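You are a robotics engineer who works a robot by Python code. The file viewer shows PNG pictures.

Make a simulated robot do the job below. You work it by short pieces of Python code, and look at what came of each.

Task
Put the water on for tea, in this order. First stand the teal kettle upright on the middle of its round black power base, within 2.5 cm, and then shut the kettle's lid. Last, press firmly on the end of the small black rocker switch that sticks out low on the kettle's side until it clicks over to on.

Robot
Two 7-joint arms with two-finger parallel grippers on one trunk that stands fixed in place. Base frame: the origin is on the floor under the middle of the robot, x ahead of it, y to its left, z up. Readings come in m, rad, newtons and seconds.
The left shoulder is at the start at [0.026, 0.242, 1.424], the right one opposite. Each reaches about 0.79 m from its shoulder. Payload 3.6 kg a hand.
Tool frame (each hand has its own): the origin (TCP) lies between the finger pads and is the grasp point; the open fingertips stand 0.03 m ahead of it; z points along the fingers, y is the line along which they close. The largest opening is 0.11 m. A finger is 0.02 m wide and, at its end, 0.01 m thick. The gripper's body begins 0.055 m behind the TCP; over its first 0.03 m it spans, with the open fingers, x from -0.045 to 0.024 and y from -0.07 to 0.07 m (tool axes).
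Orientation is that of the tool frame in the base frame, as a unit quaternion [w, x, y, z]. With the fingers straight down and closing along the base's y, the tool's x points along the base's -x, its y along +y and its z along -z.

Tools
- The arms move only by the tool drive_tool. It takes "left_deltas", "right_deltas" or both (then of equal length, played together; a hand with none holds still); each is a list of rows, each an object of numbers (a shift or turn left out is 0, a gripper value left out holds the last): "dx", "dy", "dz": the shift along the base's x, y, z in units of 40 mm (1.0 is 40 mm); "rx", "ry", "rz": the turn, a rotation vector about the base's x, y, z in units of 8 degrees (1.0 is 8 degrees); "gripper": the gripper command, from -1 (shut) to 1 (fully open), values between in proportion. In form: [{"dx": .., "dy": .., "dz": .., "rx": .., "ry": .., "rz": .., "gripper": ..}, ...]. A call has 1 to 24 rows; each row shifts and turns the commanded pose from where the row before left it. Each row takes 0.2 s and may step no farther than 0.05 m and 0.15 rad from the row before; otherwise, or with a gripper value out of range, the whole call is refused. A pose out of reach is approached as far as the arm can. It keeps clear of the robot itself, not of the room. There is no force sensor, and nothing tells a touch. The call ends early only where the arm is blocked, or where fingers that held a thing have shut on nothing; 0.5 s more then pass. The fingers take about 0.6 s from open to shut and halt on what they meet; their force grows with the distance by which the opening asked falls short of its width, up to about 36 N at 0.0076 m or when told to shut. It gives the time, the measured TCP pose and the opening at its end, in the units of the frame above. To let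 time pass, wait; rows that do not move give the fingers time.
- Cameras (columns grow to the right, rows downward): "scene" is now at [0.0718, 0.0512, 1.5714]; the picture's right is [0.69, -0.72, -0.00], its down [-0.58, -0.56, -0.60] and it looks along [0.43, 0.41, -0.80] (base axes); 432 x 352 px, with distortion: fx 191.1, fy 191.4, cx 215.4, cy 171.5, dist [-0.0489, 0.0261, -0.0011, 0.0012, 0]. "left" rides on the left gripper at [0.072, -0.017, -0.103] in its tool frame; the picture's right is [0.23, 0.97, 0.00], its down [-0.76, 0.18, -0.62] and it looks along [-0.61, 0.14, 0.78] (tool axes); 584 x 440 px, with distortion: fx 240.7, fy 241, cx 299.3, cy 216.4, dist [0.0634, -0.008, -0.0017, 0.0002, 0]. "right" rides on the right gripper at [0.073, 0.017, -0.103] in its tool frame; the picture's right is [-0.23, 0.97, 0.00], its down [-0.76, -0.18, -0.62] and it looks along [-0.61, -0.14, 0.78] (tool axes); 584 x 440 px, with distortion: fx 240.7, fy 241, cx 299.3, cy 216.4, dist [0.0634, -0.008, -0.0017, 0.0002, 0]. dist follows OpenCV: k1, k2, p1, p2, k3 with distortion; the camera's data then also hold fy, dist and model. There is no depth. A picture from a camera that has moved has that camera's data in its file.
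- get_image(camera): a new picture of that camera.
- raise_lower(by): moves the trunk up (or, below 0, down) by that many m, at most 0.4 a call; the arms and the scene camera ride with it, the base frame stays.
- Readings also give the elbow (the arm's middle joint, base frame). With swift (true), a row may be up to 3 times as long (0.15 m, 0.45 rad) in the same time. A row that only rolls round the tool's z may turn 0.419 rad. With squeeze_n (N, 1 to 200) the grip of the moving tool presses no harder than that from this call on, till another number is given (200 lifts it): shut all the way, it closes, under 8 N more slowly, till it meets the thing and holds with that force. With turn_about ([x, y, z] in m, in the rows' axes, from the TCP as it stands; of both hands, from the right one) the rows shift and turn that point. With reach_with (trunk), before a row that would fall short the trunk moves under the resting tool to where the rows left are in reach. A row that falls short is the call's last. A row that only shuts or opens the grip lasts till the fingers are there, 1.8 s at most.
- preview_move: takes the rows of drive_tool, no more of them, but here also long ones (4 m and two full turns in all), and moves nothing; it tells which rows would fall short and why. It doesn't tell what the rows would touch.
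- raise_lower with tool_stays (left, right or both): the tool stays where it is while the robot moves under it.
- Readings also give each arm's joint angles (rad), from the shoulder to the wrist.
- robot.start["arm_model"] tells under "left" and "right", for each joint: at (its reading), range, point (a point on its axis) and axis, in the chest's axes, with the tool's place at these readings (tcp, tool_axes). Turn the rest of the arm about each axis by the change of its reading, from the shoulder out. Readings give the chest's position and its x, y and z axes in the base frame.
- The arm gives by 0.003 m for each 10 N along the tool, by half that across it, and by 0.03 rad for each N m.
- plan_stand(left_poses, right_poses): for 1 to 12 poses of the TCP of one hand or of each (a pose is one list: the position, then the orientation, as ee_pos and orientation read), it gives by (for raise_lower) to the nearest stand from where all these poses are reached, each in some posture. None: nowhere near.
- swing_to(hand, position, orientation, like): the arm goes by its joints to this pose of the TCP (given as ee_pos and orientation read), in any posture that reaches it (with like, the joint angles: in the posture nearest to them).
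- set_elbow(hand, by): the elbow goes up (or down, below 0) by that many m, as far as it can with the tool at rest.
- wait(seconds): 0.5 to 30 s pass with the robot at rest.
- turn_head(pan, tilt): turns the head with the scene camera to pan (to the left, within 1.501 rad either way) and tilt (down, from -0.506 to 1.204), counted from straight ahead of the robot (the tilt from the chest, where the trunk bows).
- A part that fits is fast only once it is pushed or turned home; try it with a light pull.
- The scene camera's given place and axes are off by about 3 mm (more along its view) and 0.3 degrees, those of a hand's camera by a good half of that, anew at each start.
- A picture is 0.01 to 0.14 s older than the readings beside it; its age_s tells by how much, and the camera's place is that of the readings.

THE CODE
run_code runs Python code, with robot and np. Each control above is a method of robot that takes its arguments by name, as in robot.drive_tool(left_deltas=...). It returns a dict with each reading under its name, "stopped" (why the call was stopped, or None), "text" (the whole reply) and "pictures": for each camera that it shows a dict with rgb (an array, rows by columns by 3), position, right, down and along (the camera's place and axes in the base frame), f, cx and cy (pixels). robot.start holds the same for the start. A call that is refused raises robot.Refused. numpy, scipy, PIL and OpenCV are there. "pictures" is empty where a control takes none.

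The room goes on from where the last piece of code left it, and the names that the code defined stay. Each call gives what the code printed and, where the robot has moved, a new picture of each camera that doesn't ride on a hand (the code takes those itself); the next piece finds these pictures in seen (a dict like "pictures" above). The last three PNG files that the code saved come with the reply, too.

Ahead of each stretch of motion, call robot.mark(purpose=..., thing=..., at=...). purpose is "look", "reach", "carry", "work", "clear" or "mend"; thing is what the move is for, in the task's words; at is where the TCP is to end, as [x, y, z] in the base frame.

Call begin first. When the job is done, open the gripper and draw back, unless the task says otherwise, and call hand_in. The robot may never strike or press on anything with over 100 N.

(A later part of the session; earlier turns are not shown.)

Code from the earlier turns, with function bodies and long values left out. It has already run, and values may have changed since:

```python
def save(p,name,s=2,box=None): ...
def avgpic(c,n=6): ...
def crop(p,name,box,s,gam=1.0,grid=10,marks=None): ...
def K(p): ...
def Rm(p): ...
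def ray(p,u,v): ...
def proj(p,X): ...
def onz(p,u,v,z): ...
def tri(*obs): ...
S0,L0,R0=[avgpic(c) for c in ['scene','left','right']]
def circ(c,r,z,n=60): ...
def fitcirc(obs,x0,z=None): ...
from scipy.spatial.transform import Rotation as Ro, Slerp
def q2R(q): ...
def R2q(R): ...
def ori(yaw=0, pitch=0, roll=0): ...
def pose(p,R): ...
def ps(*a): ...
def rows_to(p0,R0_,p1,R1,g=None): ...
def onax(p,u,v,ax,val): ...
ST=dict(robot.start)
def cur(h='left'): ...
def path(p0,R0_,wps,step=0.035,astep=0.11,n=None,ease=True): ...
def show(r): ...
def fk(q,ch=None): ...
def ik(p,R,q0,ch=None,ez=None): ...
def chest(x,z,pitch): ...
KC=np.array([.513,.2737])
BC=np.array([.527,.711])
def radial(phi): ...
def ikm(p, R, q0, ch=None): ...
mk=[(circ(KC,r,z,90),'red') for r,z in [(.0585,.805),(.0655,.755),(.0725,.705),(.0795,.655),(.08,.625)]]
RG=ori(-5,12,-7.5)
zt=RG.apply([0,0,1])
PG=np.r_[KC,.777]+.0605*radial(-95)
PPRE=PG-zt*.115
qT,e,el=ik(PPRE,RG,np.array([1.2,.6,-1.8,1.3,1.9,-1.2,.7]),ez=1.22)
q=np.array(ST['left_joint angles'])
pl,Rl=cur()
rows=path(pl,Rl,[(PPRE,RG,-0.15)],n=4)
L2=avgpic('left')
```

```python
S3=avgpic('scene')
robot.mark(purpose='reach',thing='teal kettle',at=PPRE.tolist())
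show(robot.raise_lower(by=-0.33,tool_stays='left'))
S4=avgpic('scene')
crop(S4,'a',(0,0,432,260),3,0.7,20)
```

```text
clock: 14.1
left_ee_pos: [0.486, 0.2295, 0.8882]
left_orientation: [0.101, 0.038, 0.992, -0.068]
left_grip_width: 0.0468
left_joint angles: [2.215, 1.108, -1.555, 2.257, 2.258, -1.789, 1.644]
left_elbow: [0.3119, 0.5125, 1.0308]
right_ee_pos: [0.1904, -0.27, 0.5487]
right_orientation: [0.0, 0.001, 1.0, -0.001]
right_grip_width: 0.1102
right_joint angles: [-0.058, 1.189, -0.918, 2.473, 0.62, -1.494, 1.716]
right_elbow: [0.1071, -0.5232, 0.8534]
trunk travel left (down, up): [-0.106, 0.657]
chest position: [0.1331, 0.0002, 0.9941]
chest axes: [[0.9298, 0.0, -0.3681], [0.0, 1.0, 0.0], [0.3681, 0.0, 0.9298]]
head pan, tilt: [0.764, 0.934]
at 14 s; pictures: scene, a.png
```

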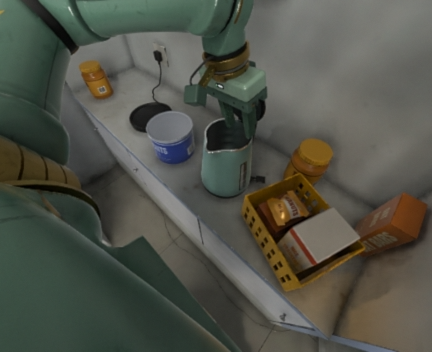

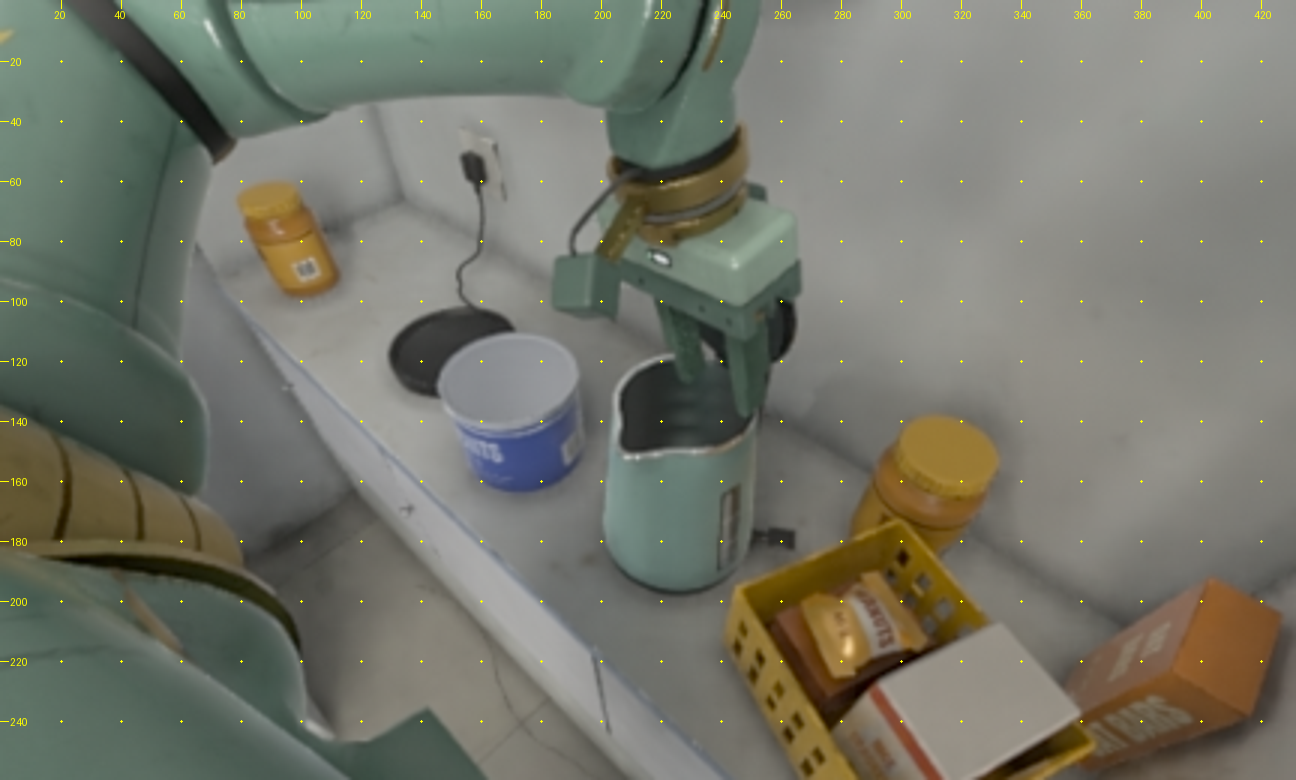

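```python
print({k:v for k,v in S4.items() if k!='rgb'})
mk=[(circ(KC,r,z,40),'red') for r,z in [(.0585,.805),(.08,.612)]]+[(circ(BC,.09,z,40),c) for z,c in [(.61,'cyan'),(.63,'magenta')]]+[(circ([.483,.496],.076,.718,40),'red'),([[.5689,.1623,.6345],[.5882,.1755,.6358],[.4338,.2709,.8048]],'lime')]
crop(S4,'a',(120,90,275,205),8,0.6,10,mk)
crop(S3,'b',(165,130,275,220),11,0.6,10,mk)
crop(L0,'c',(285,145,445,250),8,0.5,10,mk)
pl,Rl=cur()
wp=[pl,PG,PG+[0,0,.15],PG+[0,.2,.15],PG+[.014,.39,.15],PG+[.014,.437,.1],PG+[.014,.437,.02]]
print(robot.preview_move(left_deltas=[rows_to(wp[i],RG,wp[i+1],RG) for i in range(len(wp)-1)])['text'])
```

```text
{'position': array([0.2341, 0.051 , 1.1309]), 'right': array([ 0.6917, -0.7222, -0.0005]), 'down': array([-0.5807, -0.5558, -0.5949]), 'along': array([ 0.4294,  0.4118, -0.8038]), 'f': 191.1, 'cx': 215.4, 'cy': 171.5, 'fy': 191.4, 'dist': array([-0.0489,  0.0261, -0.0011,  0.0012,  0.    ]), 'model': 'radial', 'age_s': 0.043}
every row is in reach
at 14 s; pictures: scene, a.png, b.png, c.png
```

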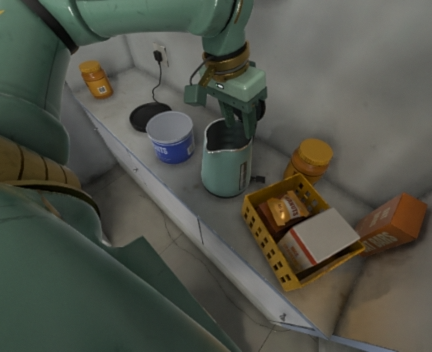

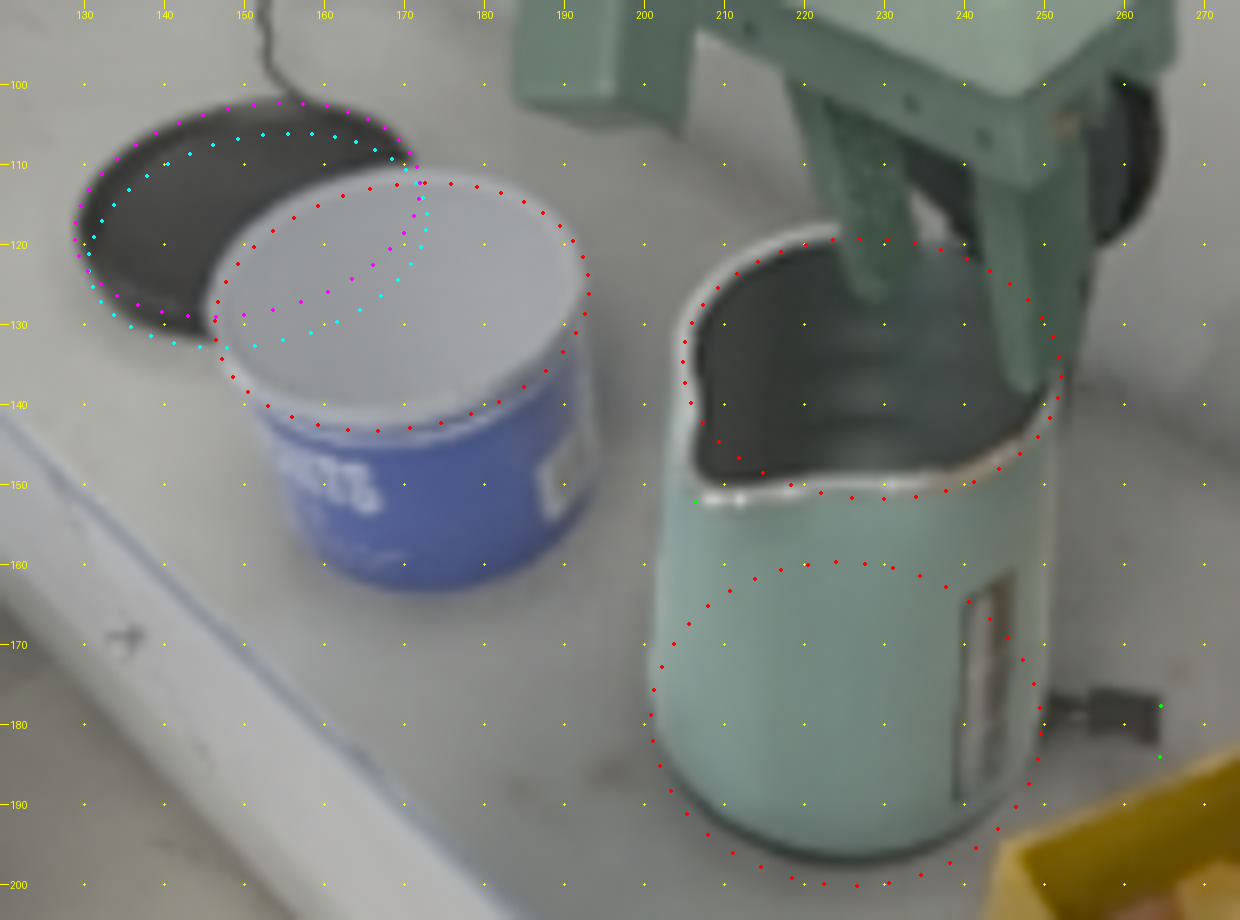

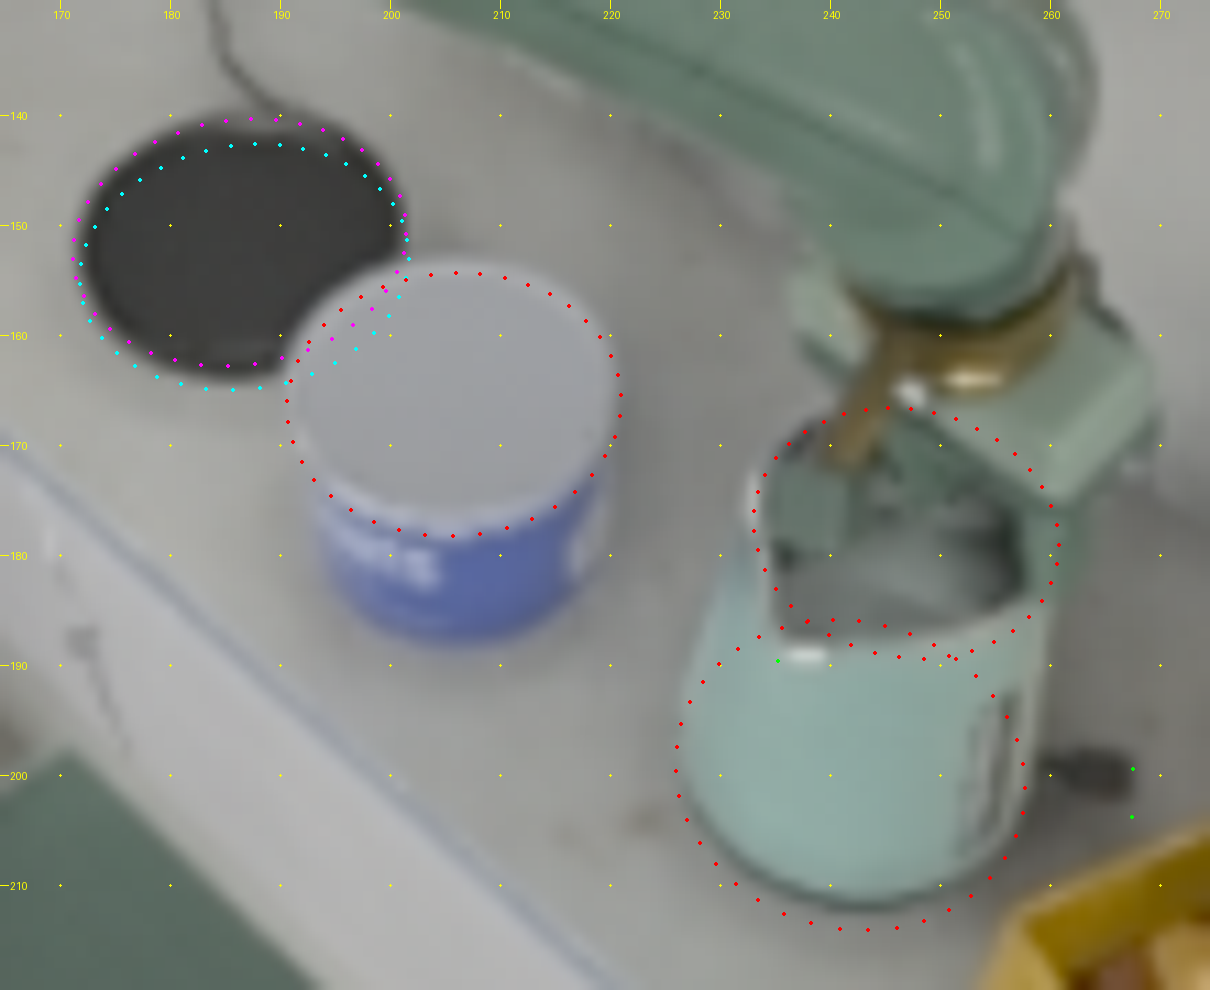

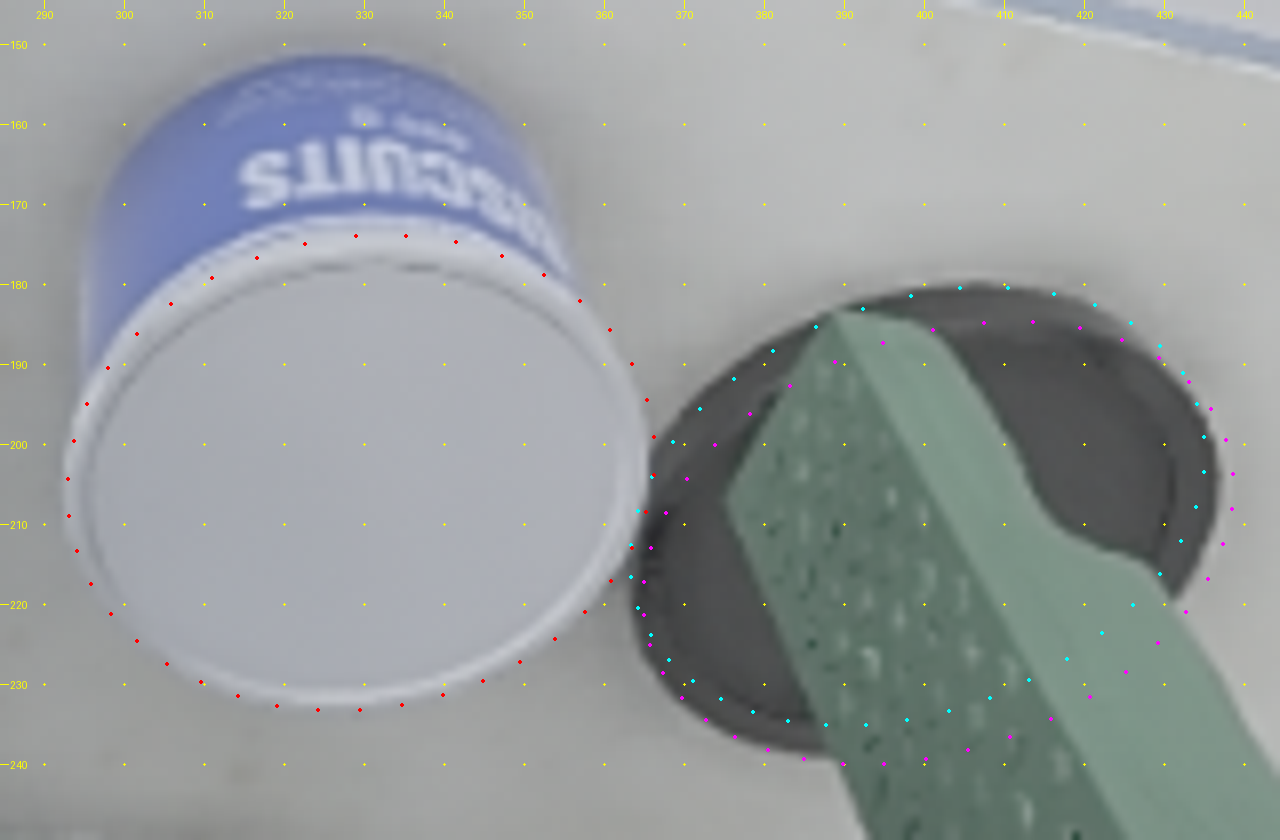

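```python
BC=np.array([.526,.708])
pl,Rl=cur()
rows=path(pl,Rl,[(PG,RG)],n=5)+[dict(gripper=-1)]
robot.mark(purpose='reach',thing='teal kettle',at=PG.tolist())
show(robot.drive_tool(left_deltas=rows))
L3=avgpic('left');S5=avgpic('scene')
mk=[(circ(KC,r,z,40),'red') for r,z in [(.0585,.805),(.08,.625)]]
crop(L3,'a',(100,0,584,290),2.5,0.7,20,mk)
crop(S5,'b',(170,80,295,205),8,0.6,10,mk)
```

```text
clock: 16.1
left_ee_pos: [0.5074, 0.2139, 0.7766]
left_orientation: [0.102, 0.039, 0.992, -0.063]
left_grip_width: 0.0063
left_joint angles: [1.911, 1.035, -1.623, 2.22, 1.833, -1.571, 1.593]
left_elbow: [0.3333, 0.495, 0.9769]
right_ee_pos: [0.1902, -0.2698, 0.5484]
right_orientation: [0.0, 0.001, 1.0, -0.001]
right_grip_width: 0.1102
right_joint angles: [-0.058, 1.189, -0.918, 2.473, 0.62, -1.492, 1.716]
right_elbow: [0.1071, -0.5232, 0.8534]
left joints allow a turn about the tool's z of: [4.712, -1.396]
trunk travel left (down, up): [-0.106, 0.657]
chest position: [0.1329, 0.0004, 0.9941]
chest axes: [[0.9299, 0.0001, -0.3679], [-0.0002, 1.0, -0.0002], [0.3679, 0.0003, 0.9299]]
head pan, tilt: [0.764, 0.934]
at 16 s; pictures: scene, a.png, b.png
```

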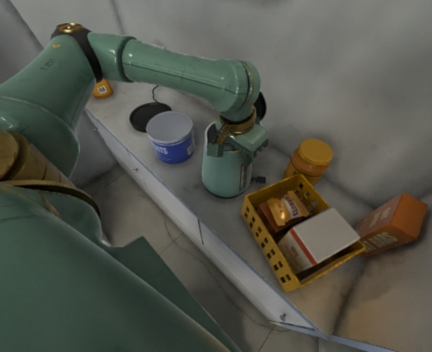

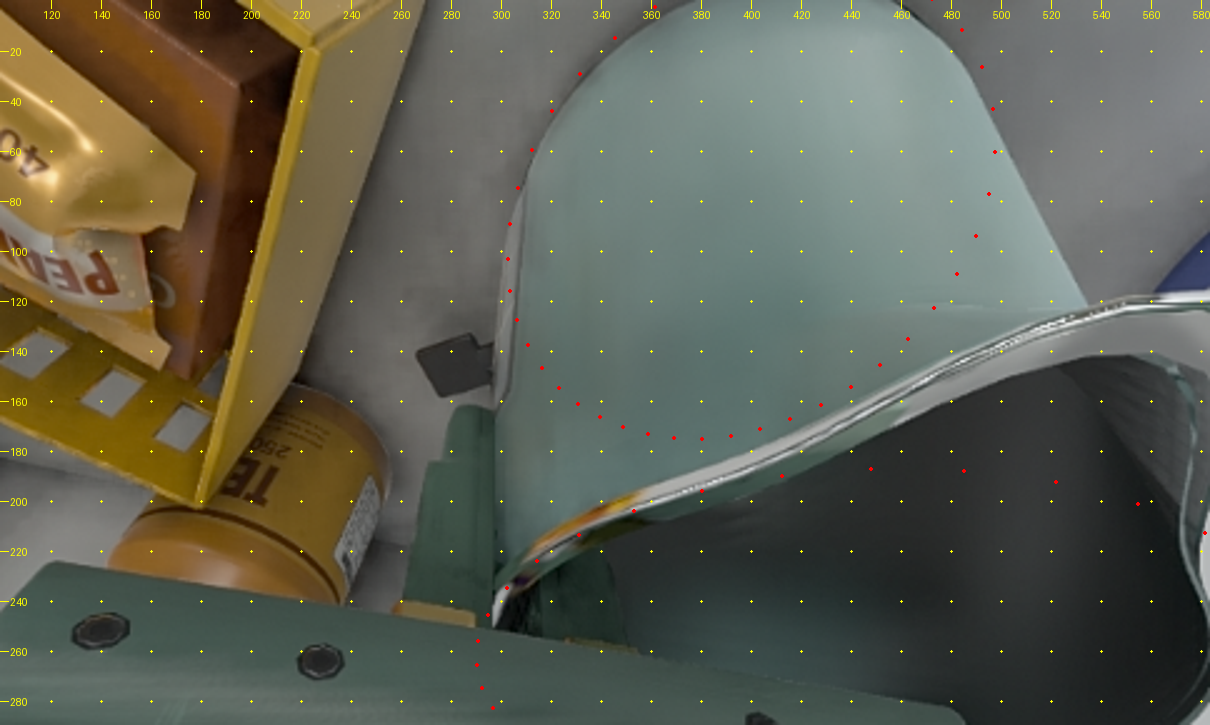

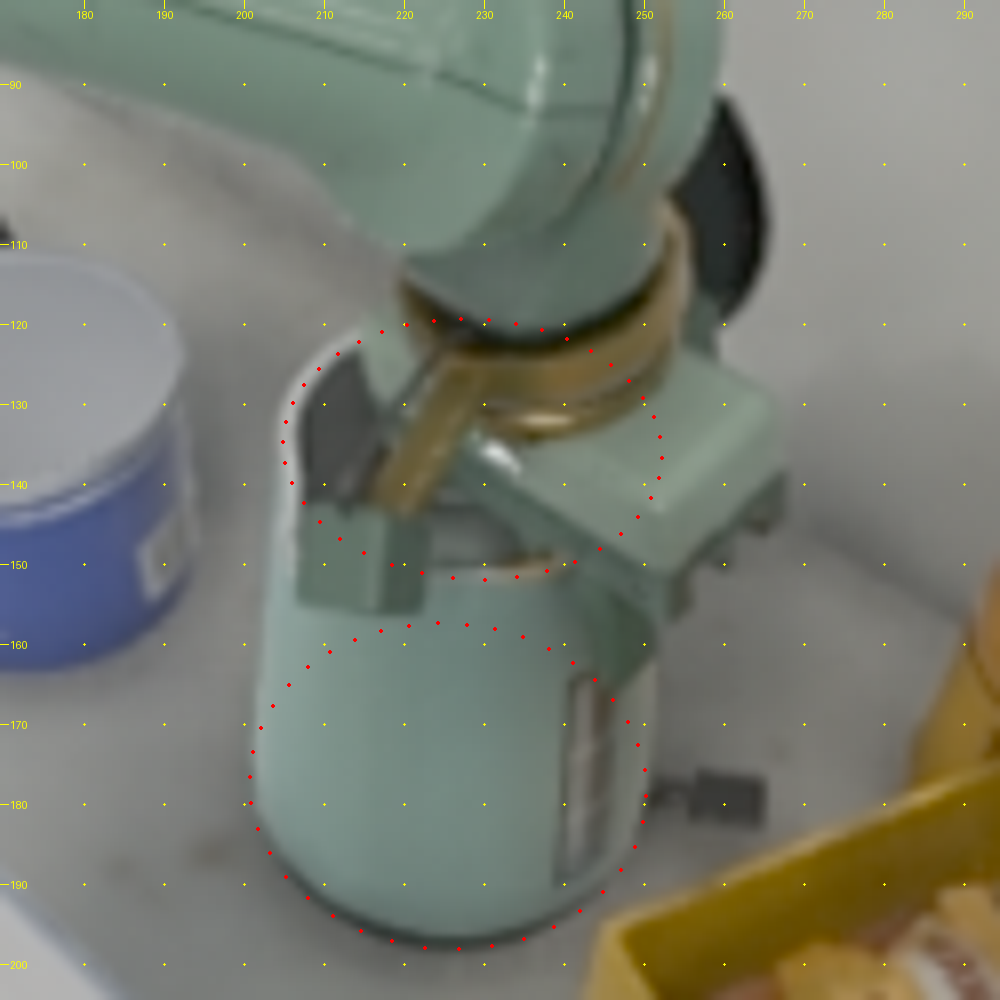

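```python
PG0,RG0=cur()
robot.mark(purpose='carry',thing='teal kettle',at=(PG+[.013,.434,.02]).tolist())
show(robot.drive_tool(left_deltas=[dict(dz=d) for d in (.12,.25,.35,.3,.15)]))
L4=avgpic('left');S6=avgpic('scene')
def held(pts):
    p,R=cur(); return (R*RG0.inv()).apply(np.array(pts)-PG0)+p
mk=[(held(circ(KC,r,z,40)),'red') for r,z in [(.0585,.805),(.08,.625)]]
crop(L4,'a',(100,0,584,290),2.5,0.7,20,mk)
crop(S6,'b',(170,70,295,205),8,0.6,10,mk)
```

```text
clock: 18.6
left_ee_pos: [0.5071, 0.2149, 0.823]
left_orientation: [0.1, 0.037, 0.992, -0.072]
left_grip_width: 0.0062
left_joint angles: [2.023, 1.045, -1.58, 2.224, 2.005, -1.649, 1.613]
left_elbow: [0.3316, 0.4972, 1.0035]
right_ee_pos: [0.1908, -0.2697, 0.5484]
right_orientation: [-0.001, 0.001, 1.0, -0.001]
right_grip_width: 0.1102
right_joint angles: [-0.058, 1.189, -0.918, 2.473, 0.62, -1.494, 1.716]
right_elbow: [0.1071, -0.5232, 0.8534]
left joints allow a turn about the tool's z of: [5.236, -1.396]
trunk travel left (down, up): [-0.106, 0.657]
chest position: [0.1342, -0.0013, 0.9947]
chest axes: [[0.9294, -0.0002, -0.3691], [0.0, 1.0, -0.0006], [0.3691, 0.0006, 0.9294]]
head pan, tilt: [0.764, 0.934]
at 19 s; pictures: scene, a.png, b.png
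```

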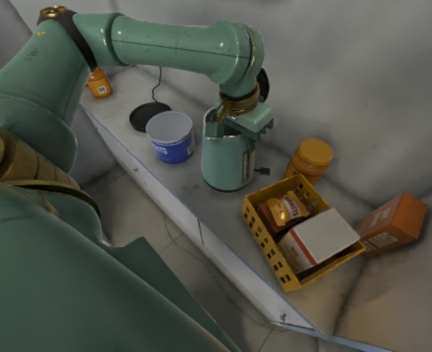

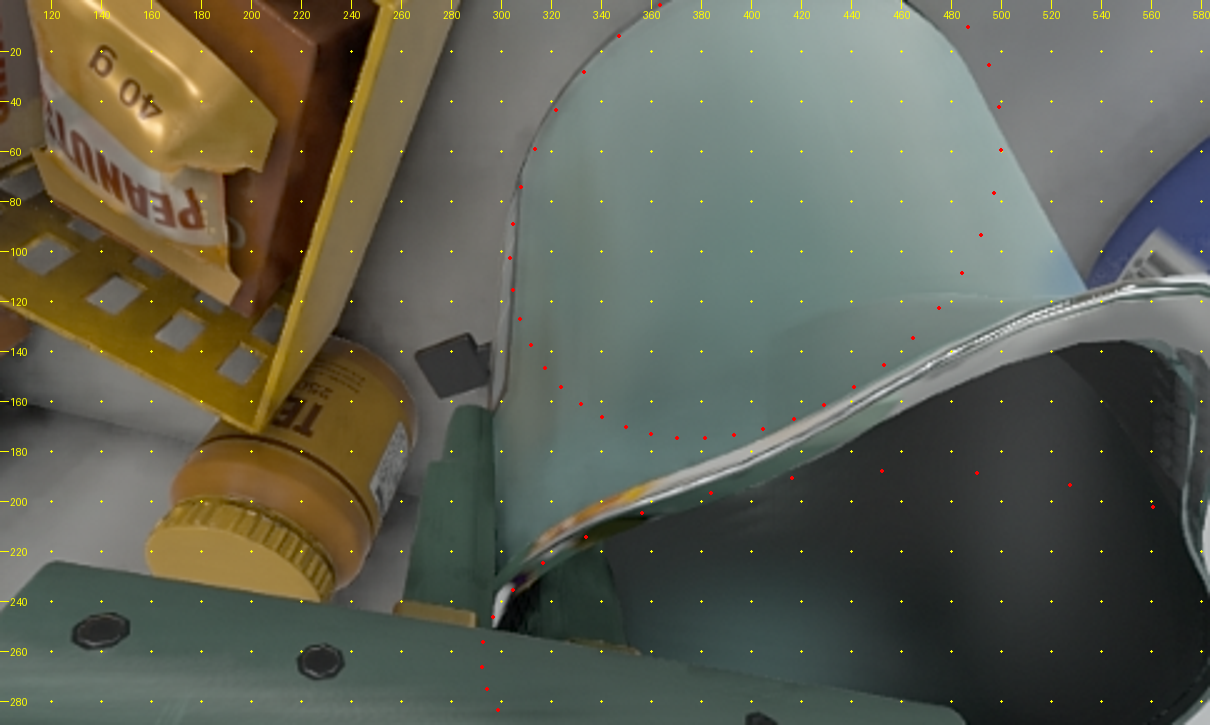

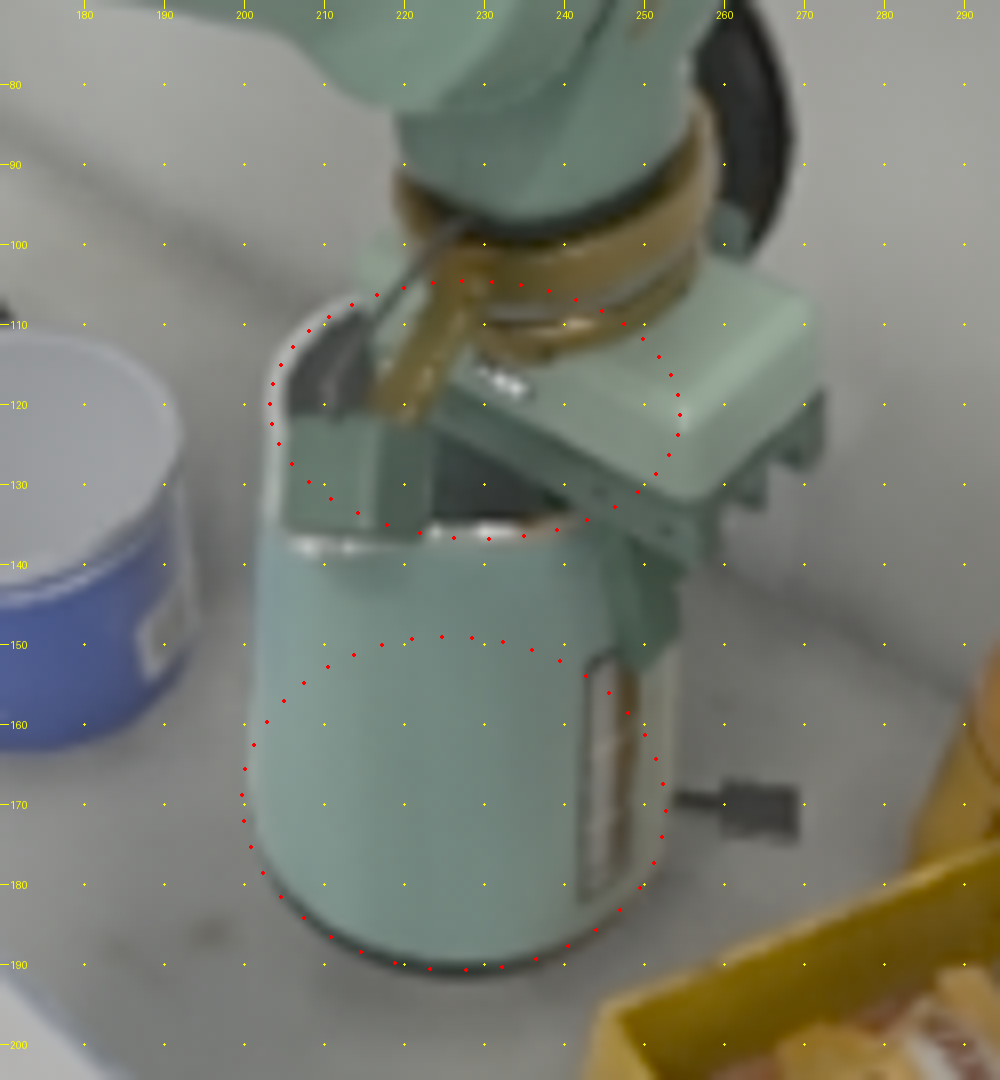

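```python
pl,Rl=cur()
Rc=Ro.from_euler('x',1.0,degrees=True)*Rl
wps=[(PG0+[.002,.008,.105],Rl),(PG0+[.005,.055,.146],Rl),(PG0+[.01,.2,.152],Rc),(PG0+[.013,.375,.146],Rc),(PG0+[.013,.425,.11],Rc),(PG0+[.013,.436,.05],Rc)]
rows=path(pl,Rl,wps,step=.03)
print(len(rows),robot.preview_move(left_deltas=rows)['text'])
r=robot.preview_move(left_deltas=rows)
if 'every row' in r['text']:
    show(robot.drive_tool(left_deltas=rows))
    L5=avgpic('left');S7=avgpic('scene')
    mk=[(held(circ(KC,r,z,40)),'red') for r,z in [(.0585,.805),(.08,.625)]]+[(circ(BC,.09,z,60),c) for z,c in [(.61,'cyan'),(.63,'magenta')]]
    crop(L5,'a',(100,0,584,290),2.5,0.6,20,mk)
    crop(S7,'b',(100,30,225,165),8,0.6,10,mk)
```

```text
21 every row is in reach
clock: 23.9
left_ee_pos: [0.5196, 0.6476, 0.8281]
left_orientation: [0.101, 0.038, 0.992, -0.064]
left_grip_width: 0.0062
left_joint angles: [1.897, 1.433, -1.412, 1.087, 2.29, -1.843, 0.161]
left_elbow: [0.2225, 0.5492, 0.9879]
right_ee_pos: [0.1916, -0.2691, 0.5485]
right_orientation: [-0.001, 0.001, 1.0, -0.002]
right_grip_width: 0.1102
right_joint angles: [-0.058, 1.189, -0.918, 2.473, 0.62, -1.494, 1.714]
right_elbow: [0.1071, -0.5232, 0.8534]
left joints allow a turn about the tool's z of: [3.142, -2.793]
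trunk travel left (down, up): [-0.106, 0.657]
chest position: [0.134, 0.0019, 0.9942]
chest axes: [[0.9294, -0.0006, -0.3691], [0.0, 1.0, -0.0016], [0.3691, 0.0014, 0.9294]]
head pan, tilt: [0.764, 0.934]
at 24 s; pictures: scene, a.png, b.png
```

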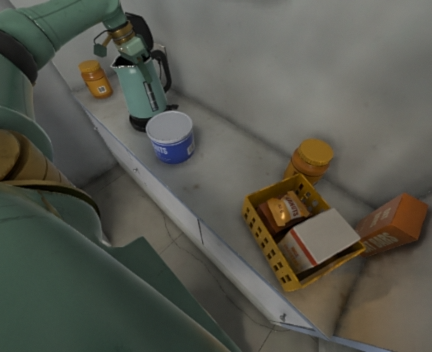

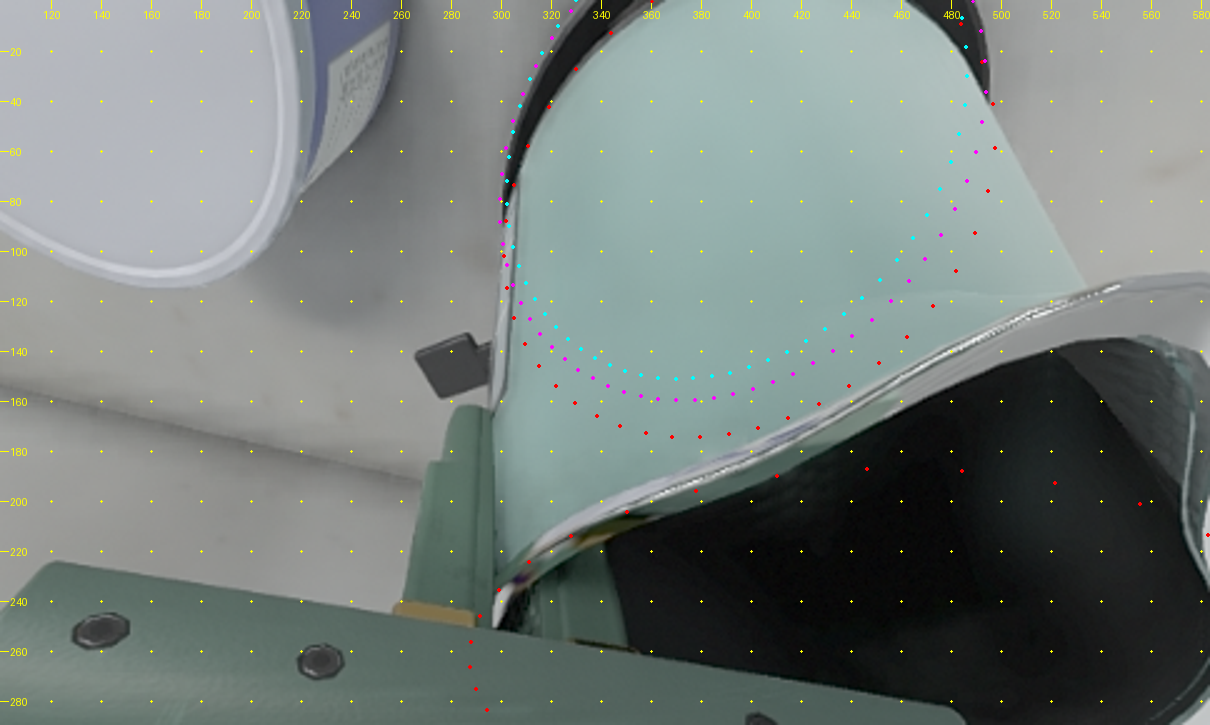

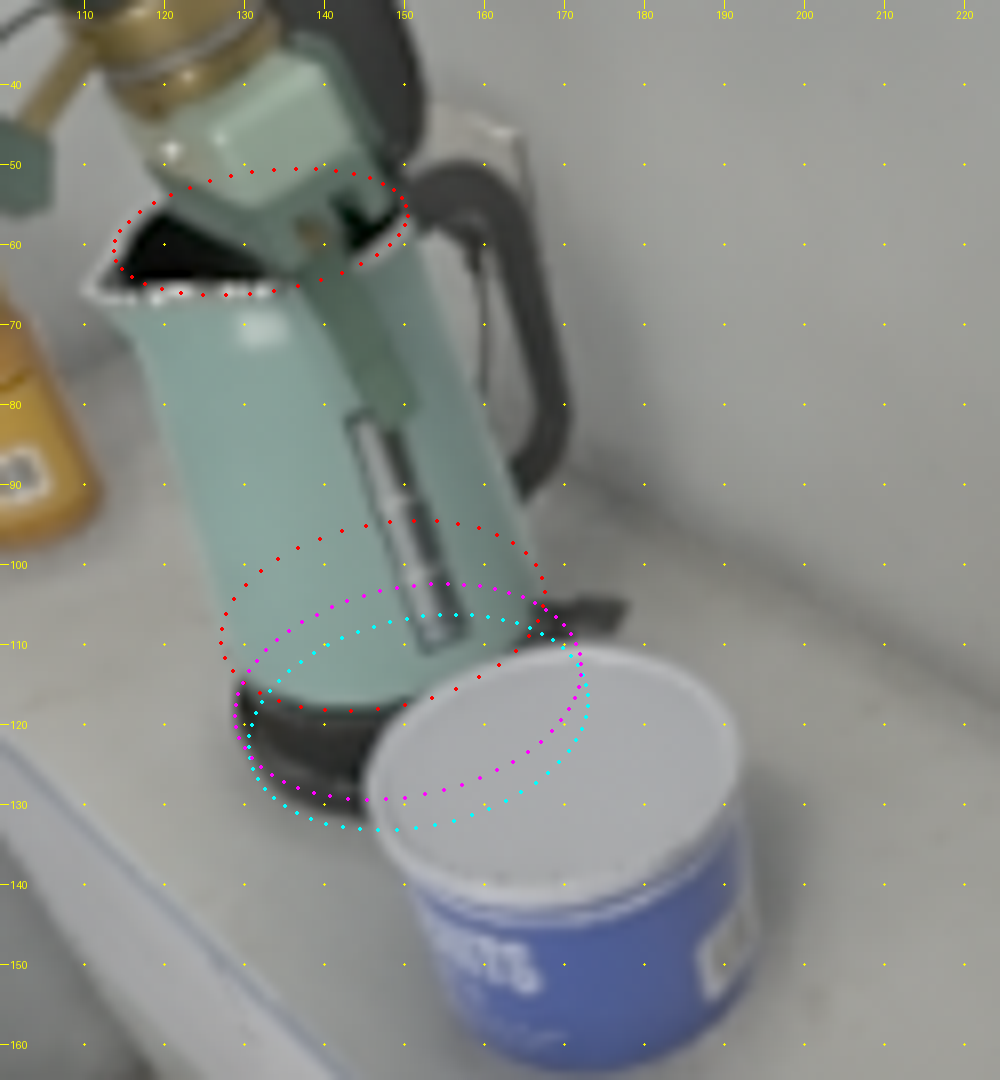

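```python
rows=[dict(dx=.01,dy=.04,dz=-.2),dict(dx=.01,dy=.05,dz=-.27),dict(dy=.01,dz=-.2),dict(dz=-.1),dict(dz=-.06)]
show(robot.drive_tool(left_deltas=rows))
L6=avgpic('left');S8=avgpic('scene')
print(cur()[0]-PG0,held([np.r_[KC,.61]]))
mk=[(held(circ(KC,r,z,40)),'red') for r,z in [(.0585,.805),(.08,.625)]]+[(circ(BC,.09,z,60),c) for z,c in [(.63,'magenta')]]
crop(L6,'a',(100,0,584,290),2.5,0.6,20,mk)
crop(S8,'b',(100,30,225,165),8,0.6,10)
```

```text
clock: 25.2
left_ee_pos: [0.5212, 0.6527, 0.7942]
left_orientation: [0.101, 0.038, 0.992, -0.063]
left_grip_width: 0.0062
left_joint angles: [1.817, 1.428, -1.431, 1.065, 2.272, -1.721, 0.072]
left_elbow: [0.2224, 0.5453, 0.9812]
right_ee_pos: [0.1917, -0.2691, 0.5485]
right_orientation: [-0.001, 0.001, 1.0, -0.002]
right_grip_width: 0.1102
right_joint angles: [-0.058, 1.189, -0.918, 2.473, 0.62, -1.492, 1.714]
right_elbow: [0.1071, -0.5232, 0.8534]
left joints allow a turn about the tool's z of: [2.967, -2.967]
trunk travel left (down, up): [-0.108, 0.655]
chest position: [0.1341, 0.002, 0.9941]
chest axes: [[0.9293, -0.0006, -0.3692], [0.0, 1.0, -0.0016], [0.3692, 0.0015, 0.9293]]
head pan, tilt: [0.764, 0.934]
[0.0138 0.4388 0.0176] [[0.5263 0.7125 0.6276]]
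at 25 s; pictures: scene, a.png, b.png
```

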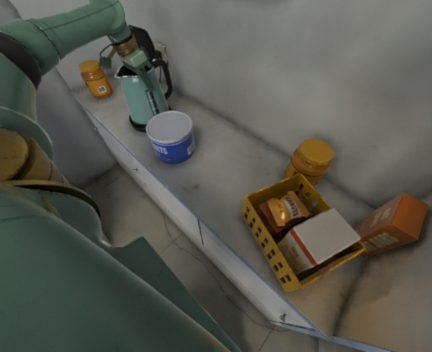

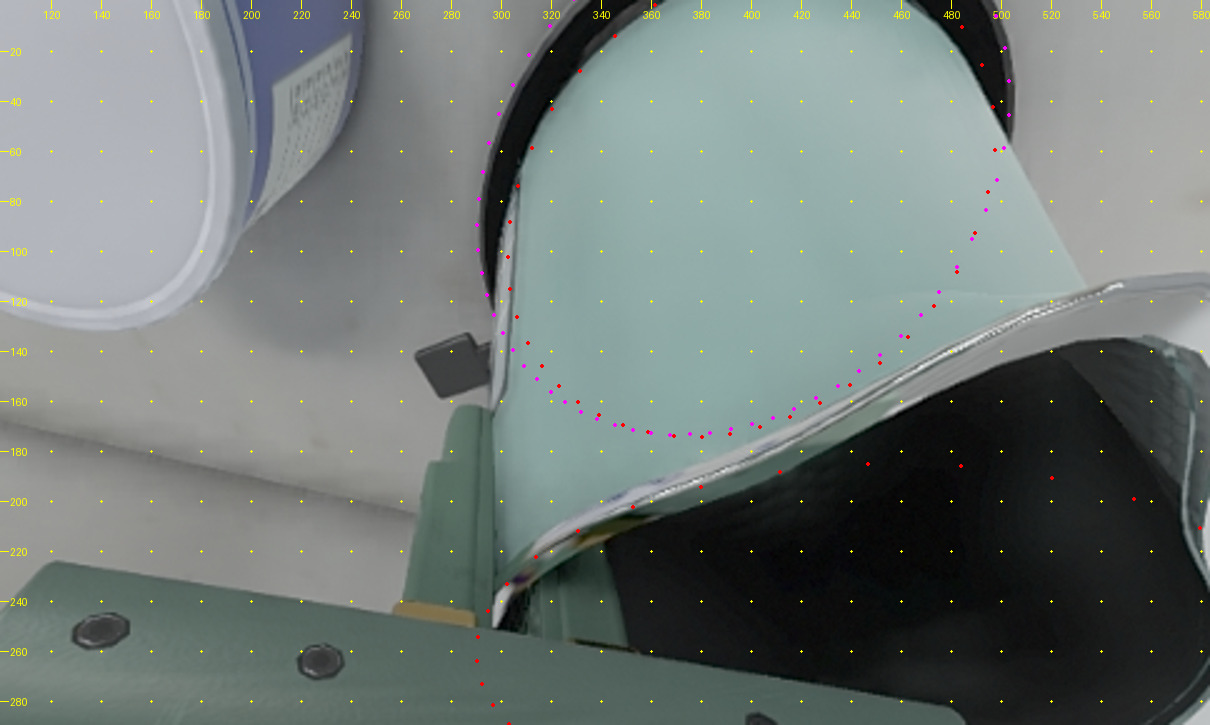

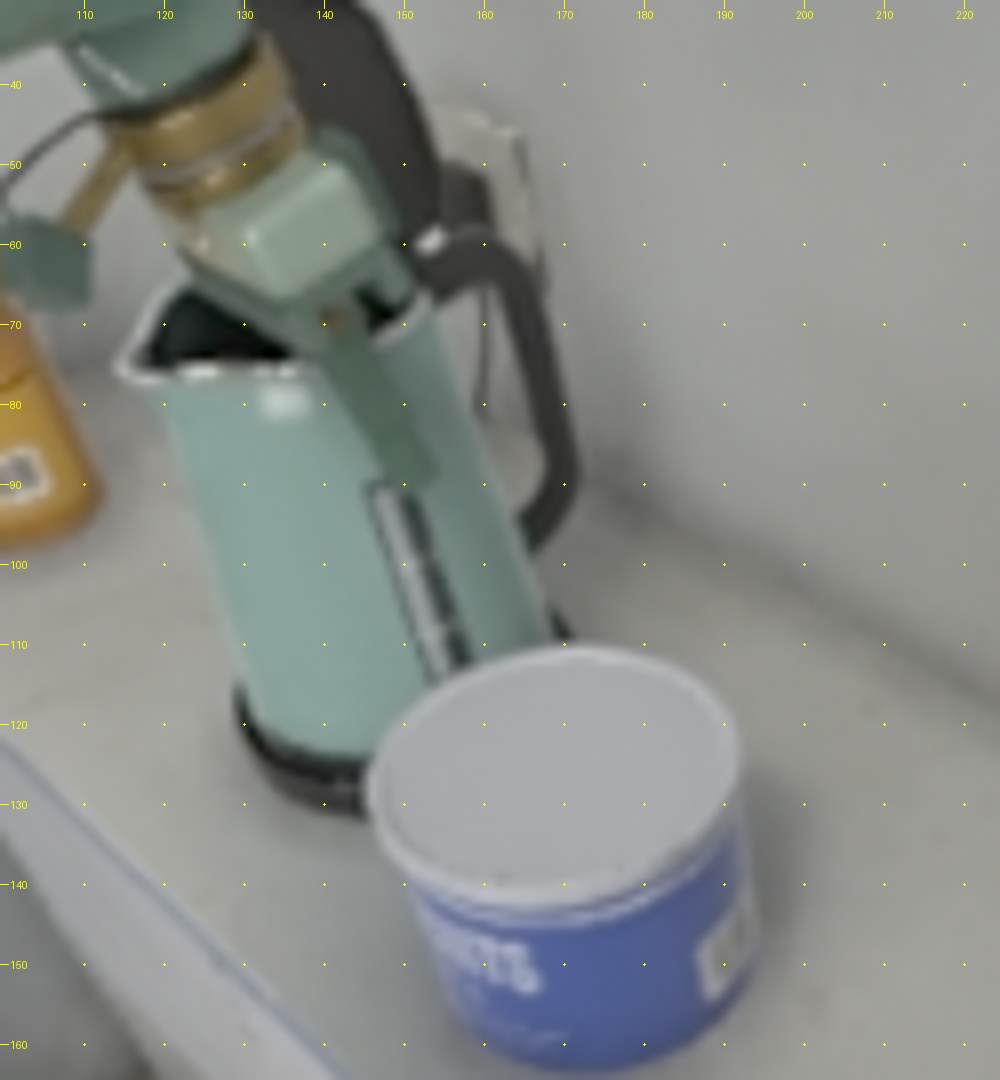

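```python
show(robot.drive_tool(left_deltas=[dict(dz=-.06),dict(dz=-.05)]))
print(cur()[0]-PG0,held([np.r_[KC,.61]]))
```

```text
clock: 25.8
left_ee_pos: [0.5214, 0.6523, 0.7924]
left_orientation: [0.103, 0.039, 0.992, -0.058]
left_grip_width: 0.0062
left_joint angles: [1.808, 1.433, -1.433, 1.077, 2.257, -1.698, 0.068]
left_elbow: [0.2222, 0.548, 0.9841]
right_ee_pos: [0.1914, -0.2694, 0.5484]
right_orientation: [-0.001, 0.001, 1.0, -0.001]
right_grip_width: 0.1102
right_joint angles: [-0.058, 1.189, -0.918, 2.471, 0.62, -1.492, 1.714]
right_elbow: [0.1071, -0.5232, 0.8534]
left joints allow a turn about the tool's z of: [2.967, -2.967]
trunk travel left (down, up): [-0.108, 0.655]
chest position: [0.1335, 0.0014, 0.9944]
chest axes: [[0.9296, -0.0004, -0.3685], [0.0, 1.0, -0.001], [0.3685, 0.0009, 0.9296]]
head pan, tilt: [0.764, 0.934]
[0.014  0.4384 0.0158] [[0.5273 0.7137 0.6264]]
at 26 s; pictures: scene
```

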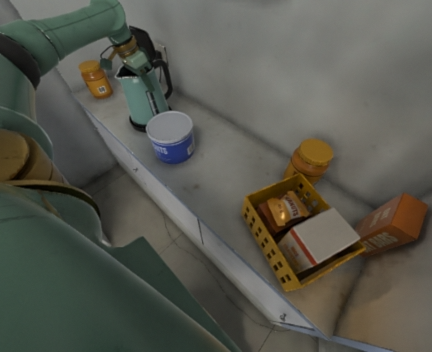

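```python
pl,Rl=cur(); PP=pl.copy()
K1=held([np.r_[KC,.805]])[0];print(K1)
zt=Rl.apply([0,0,1])
RL=ori(0,12,50)
rows1=[dict(gripper=-.5),dict(gripper=-.25)]
rows2=path(pl,Rl,[(pl-zt*.05,Rl),(pl-zt*.095,Rl),(np.array([.555,.60,.935]),ori(0,12,40),-1)],step=.035,astep=.125)
r=robot.preview_move(left_deltas=rows1+rows2);print(len(rows2),r['text'])
if 'every row' in r['text']:
    robot.mark(purpose='clear',thing='teal kettle',at=[.555,.60,.935])
    show(robot.drive_tool(left_deltas=rows1+rows2))
    L7=avgpic('left');S9=avgpic('scene')
    mk=[(circ(K1,.0585,K1[2],40),'red'),(circ(BC,.09,.63,60),'magenta')]
    crop(L7,'a',(0,0,584,290),2.2,0.6,20,mk)
    crop(S9,'b',(95,10,215,145),8,0.6,10,mk)
```

```text
[0.5269 0.7118 0.8214]
12 every row is in reach
clock: 30.0
left_ee_pos: [0.5546, 0.6008, 0.932]
left_orientation: [0.1, 0.032, 0.935, 0.338]
left_grip_width: 0.0
left_joint angles: [2.028, 1.368, -1.386, 1.677, 1.658, -2.201, 0.855]
left_elbow: [0.2392, 0.5438, 1.0003]
right_ee_pos: [0.1905, -0.2699, 0.5482]
right_orientation: [0.0, 0.001, 1.0, -0.001]
right_grip_width: 0.1102
right_joint angles: [-0.056, 1.187, -0.918, 2.47, 0.62, -1.492, 1.714]
right_elbow: [0.1098, -0.5199, 0.8528]
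left joints allow a turn about the tool's z of: [3.84, -2.094]
trunk travel left (down, up): [-0.108, 0.655]
chest position: [0.1328, 0.0002, 0.9953]
chest axes: [[0.9301, -0.0001, -0.3673], [0.0, 1.0, -0.0001], [0.3673, 0.0001, 0.9301]]
head pan, tilt: [0.764, 0.934]
at 30 s; pictures: scene, a.png, b.png
```

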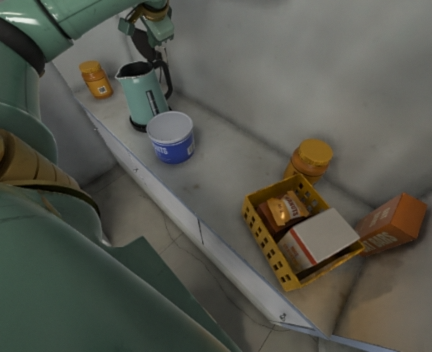

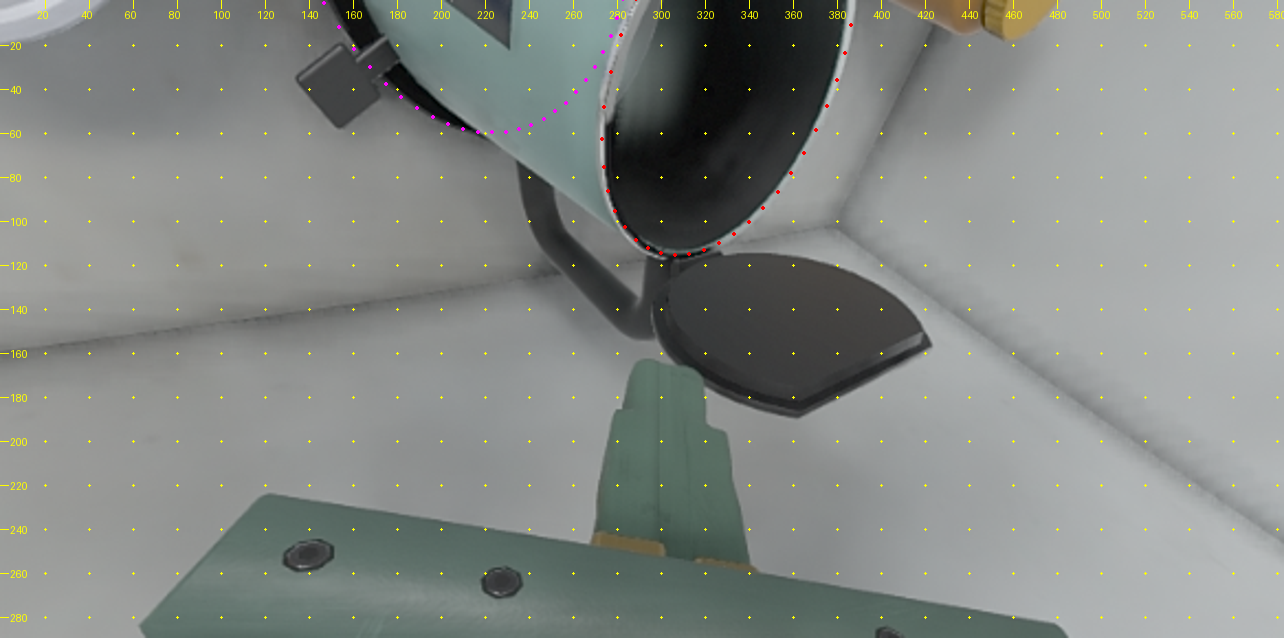

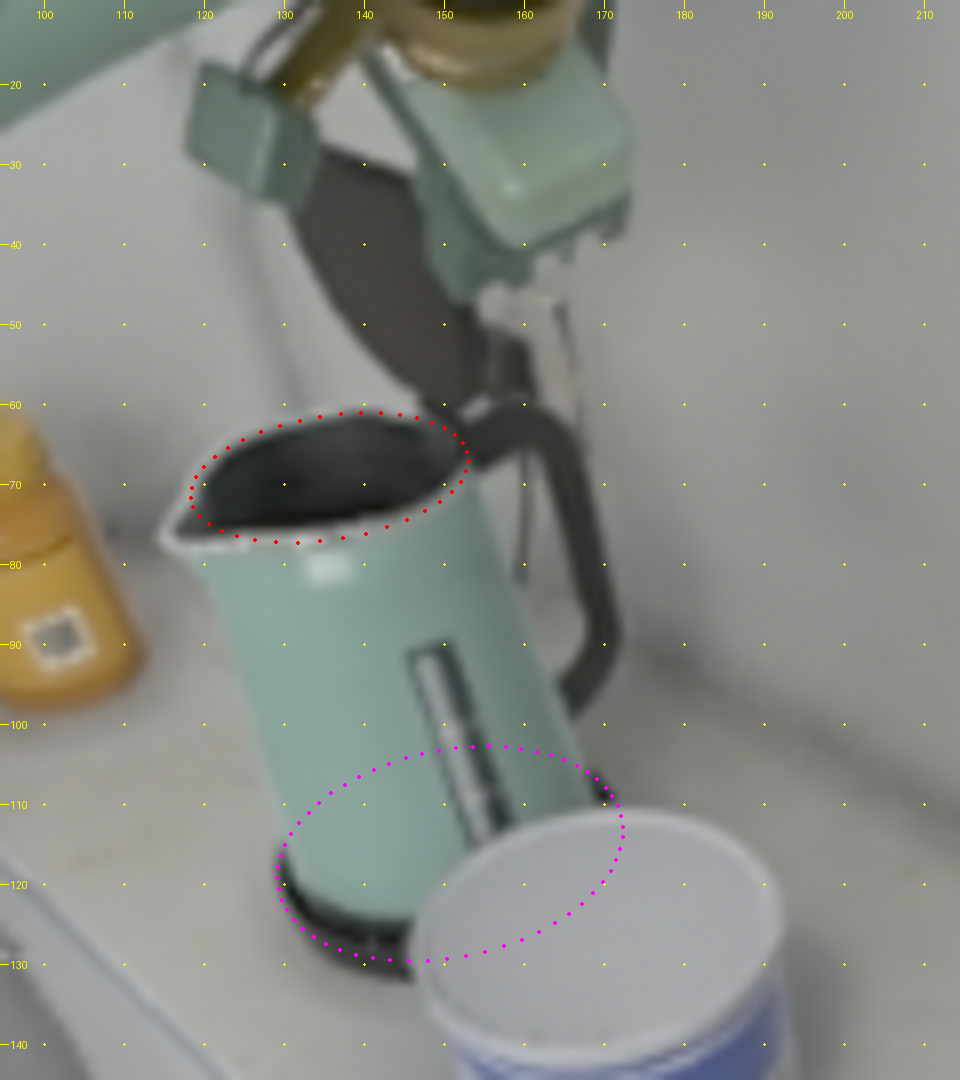

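```python
D=K1-np.r_[KC,.805]
def shifted(p): q=dict(p); q['position']=p['position']+D; return q
print('lid far',tri((L7,422.5,157),(shifted(S0),247,162.8)),tri((L7,422.5,157),(S9,133,28.5)))
print('lid near',tri((L7,362,189),(shifted(S0),262,172.3)))
print('knob',onax(shifted(S0),257.5,166.5,1,K1[1]+.003), ray(S0,257.5,166.5))
print('hinge',onax(L7,317,117,1,K1[1]))
print('handle corner',tri((L7,291,148),(S9,160,63)))
print('sw1',tri((L7,133.5,35),(L6,265,141.5),(shifted(R0),382.5,183.5)))
print('sw2',tri((L7,153.5,57.5),(L6,276.5,159),(shifted(R0),388,189.5)))
print('sw3',tri((L7,154,19),(L6,287.5,133)))
crop(L7,'a',(120,0,230,80),10,0.5,10)
crop(L7,'b',(270,90,440,200),7,0.5,10)
crop(S7,'c',(90,0,190,80),10,0.5,10)
```

```text
lid far (array([0.5739, 0.7602, 0.9247]), [array([ 0.3, -1. ]), array([ 0.2, -0.1])]) (array([0.4441, 0.4874, 1.    ]), [array([99577.5, 99843. ]), array([-1.8,  0.1])])
lid near (array([0.5799, 0.6799, 0.9242]), [array([ 1.3, -3.8]), array([ 0.7, -0.3])])
knob [0.5907 0.7148 0.9216] [ 0.5832  0.2604 -0.7694]
hinge [0.584  0.7118 0.8277]
handle corner (array([0.6173, 0.6923, 0.8201]), [array([-0. , -3.9]), array([ 0.7, -0.9])])
sw1 (array([0.5835, 0.6002, 0.6527]), [array([-0.8, -1.4]), array([ 0.7, -0.9]), array([0. , 0.9])])
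sw2 (array([0.6041, 0.6139, 0.6522]), [array([-0.8, -0.7]), array([ 0.3, -0.5]), array([0.2, 0.5])])
sw3 (array([0.5701, 0.6232, 0.6511]), [array([-0.3, -0.4]), array([0.1, 0.3])])
at 30 s; pictures: a.png, b.png, c.png
```

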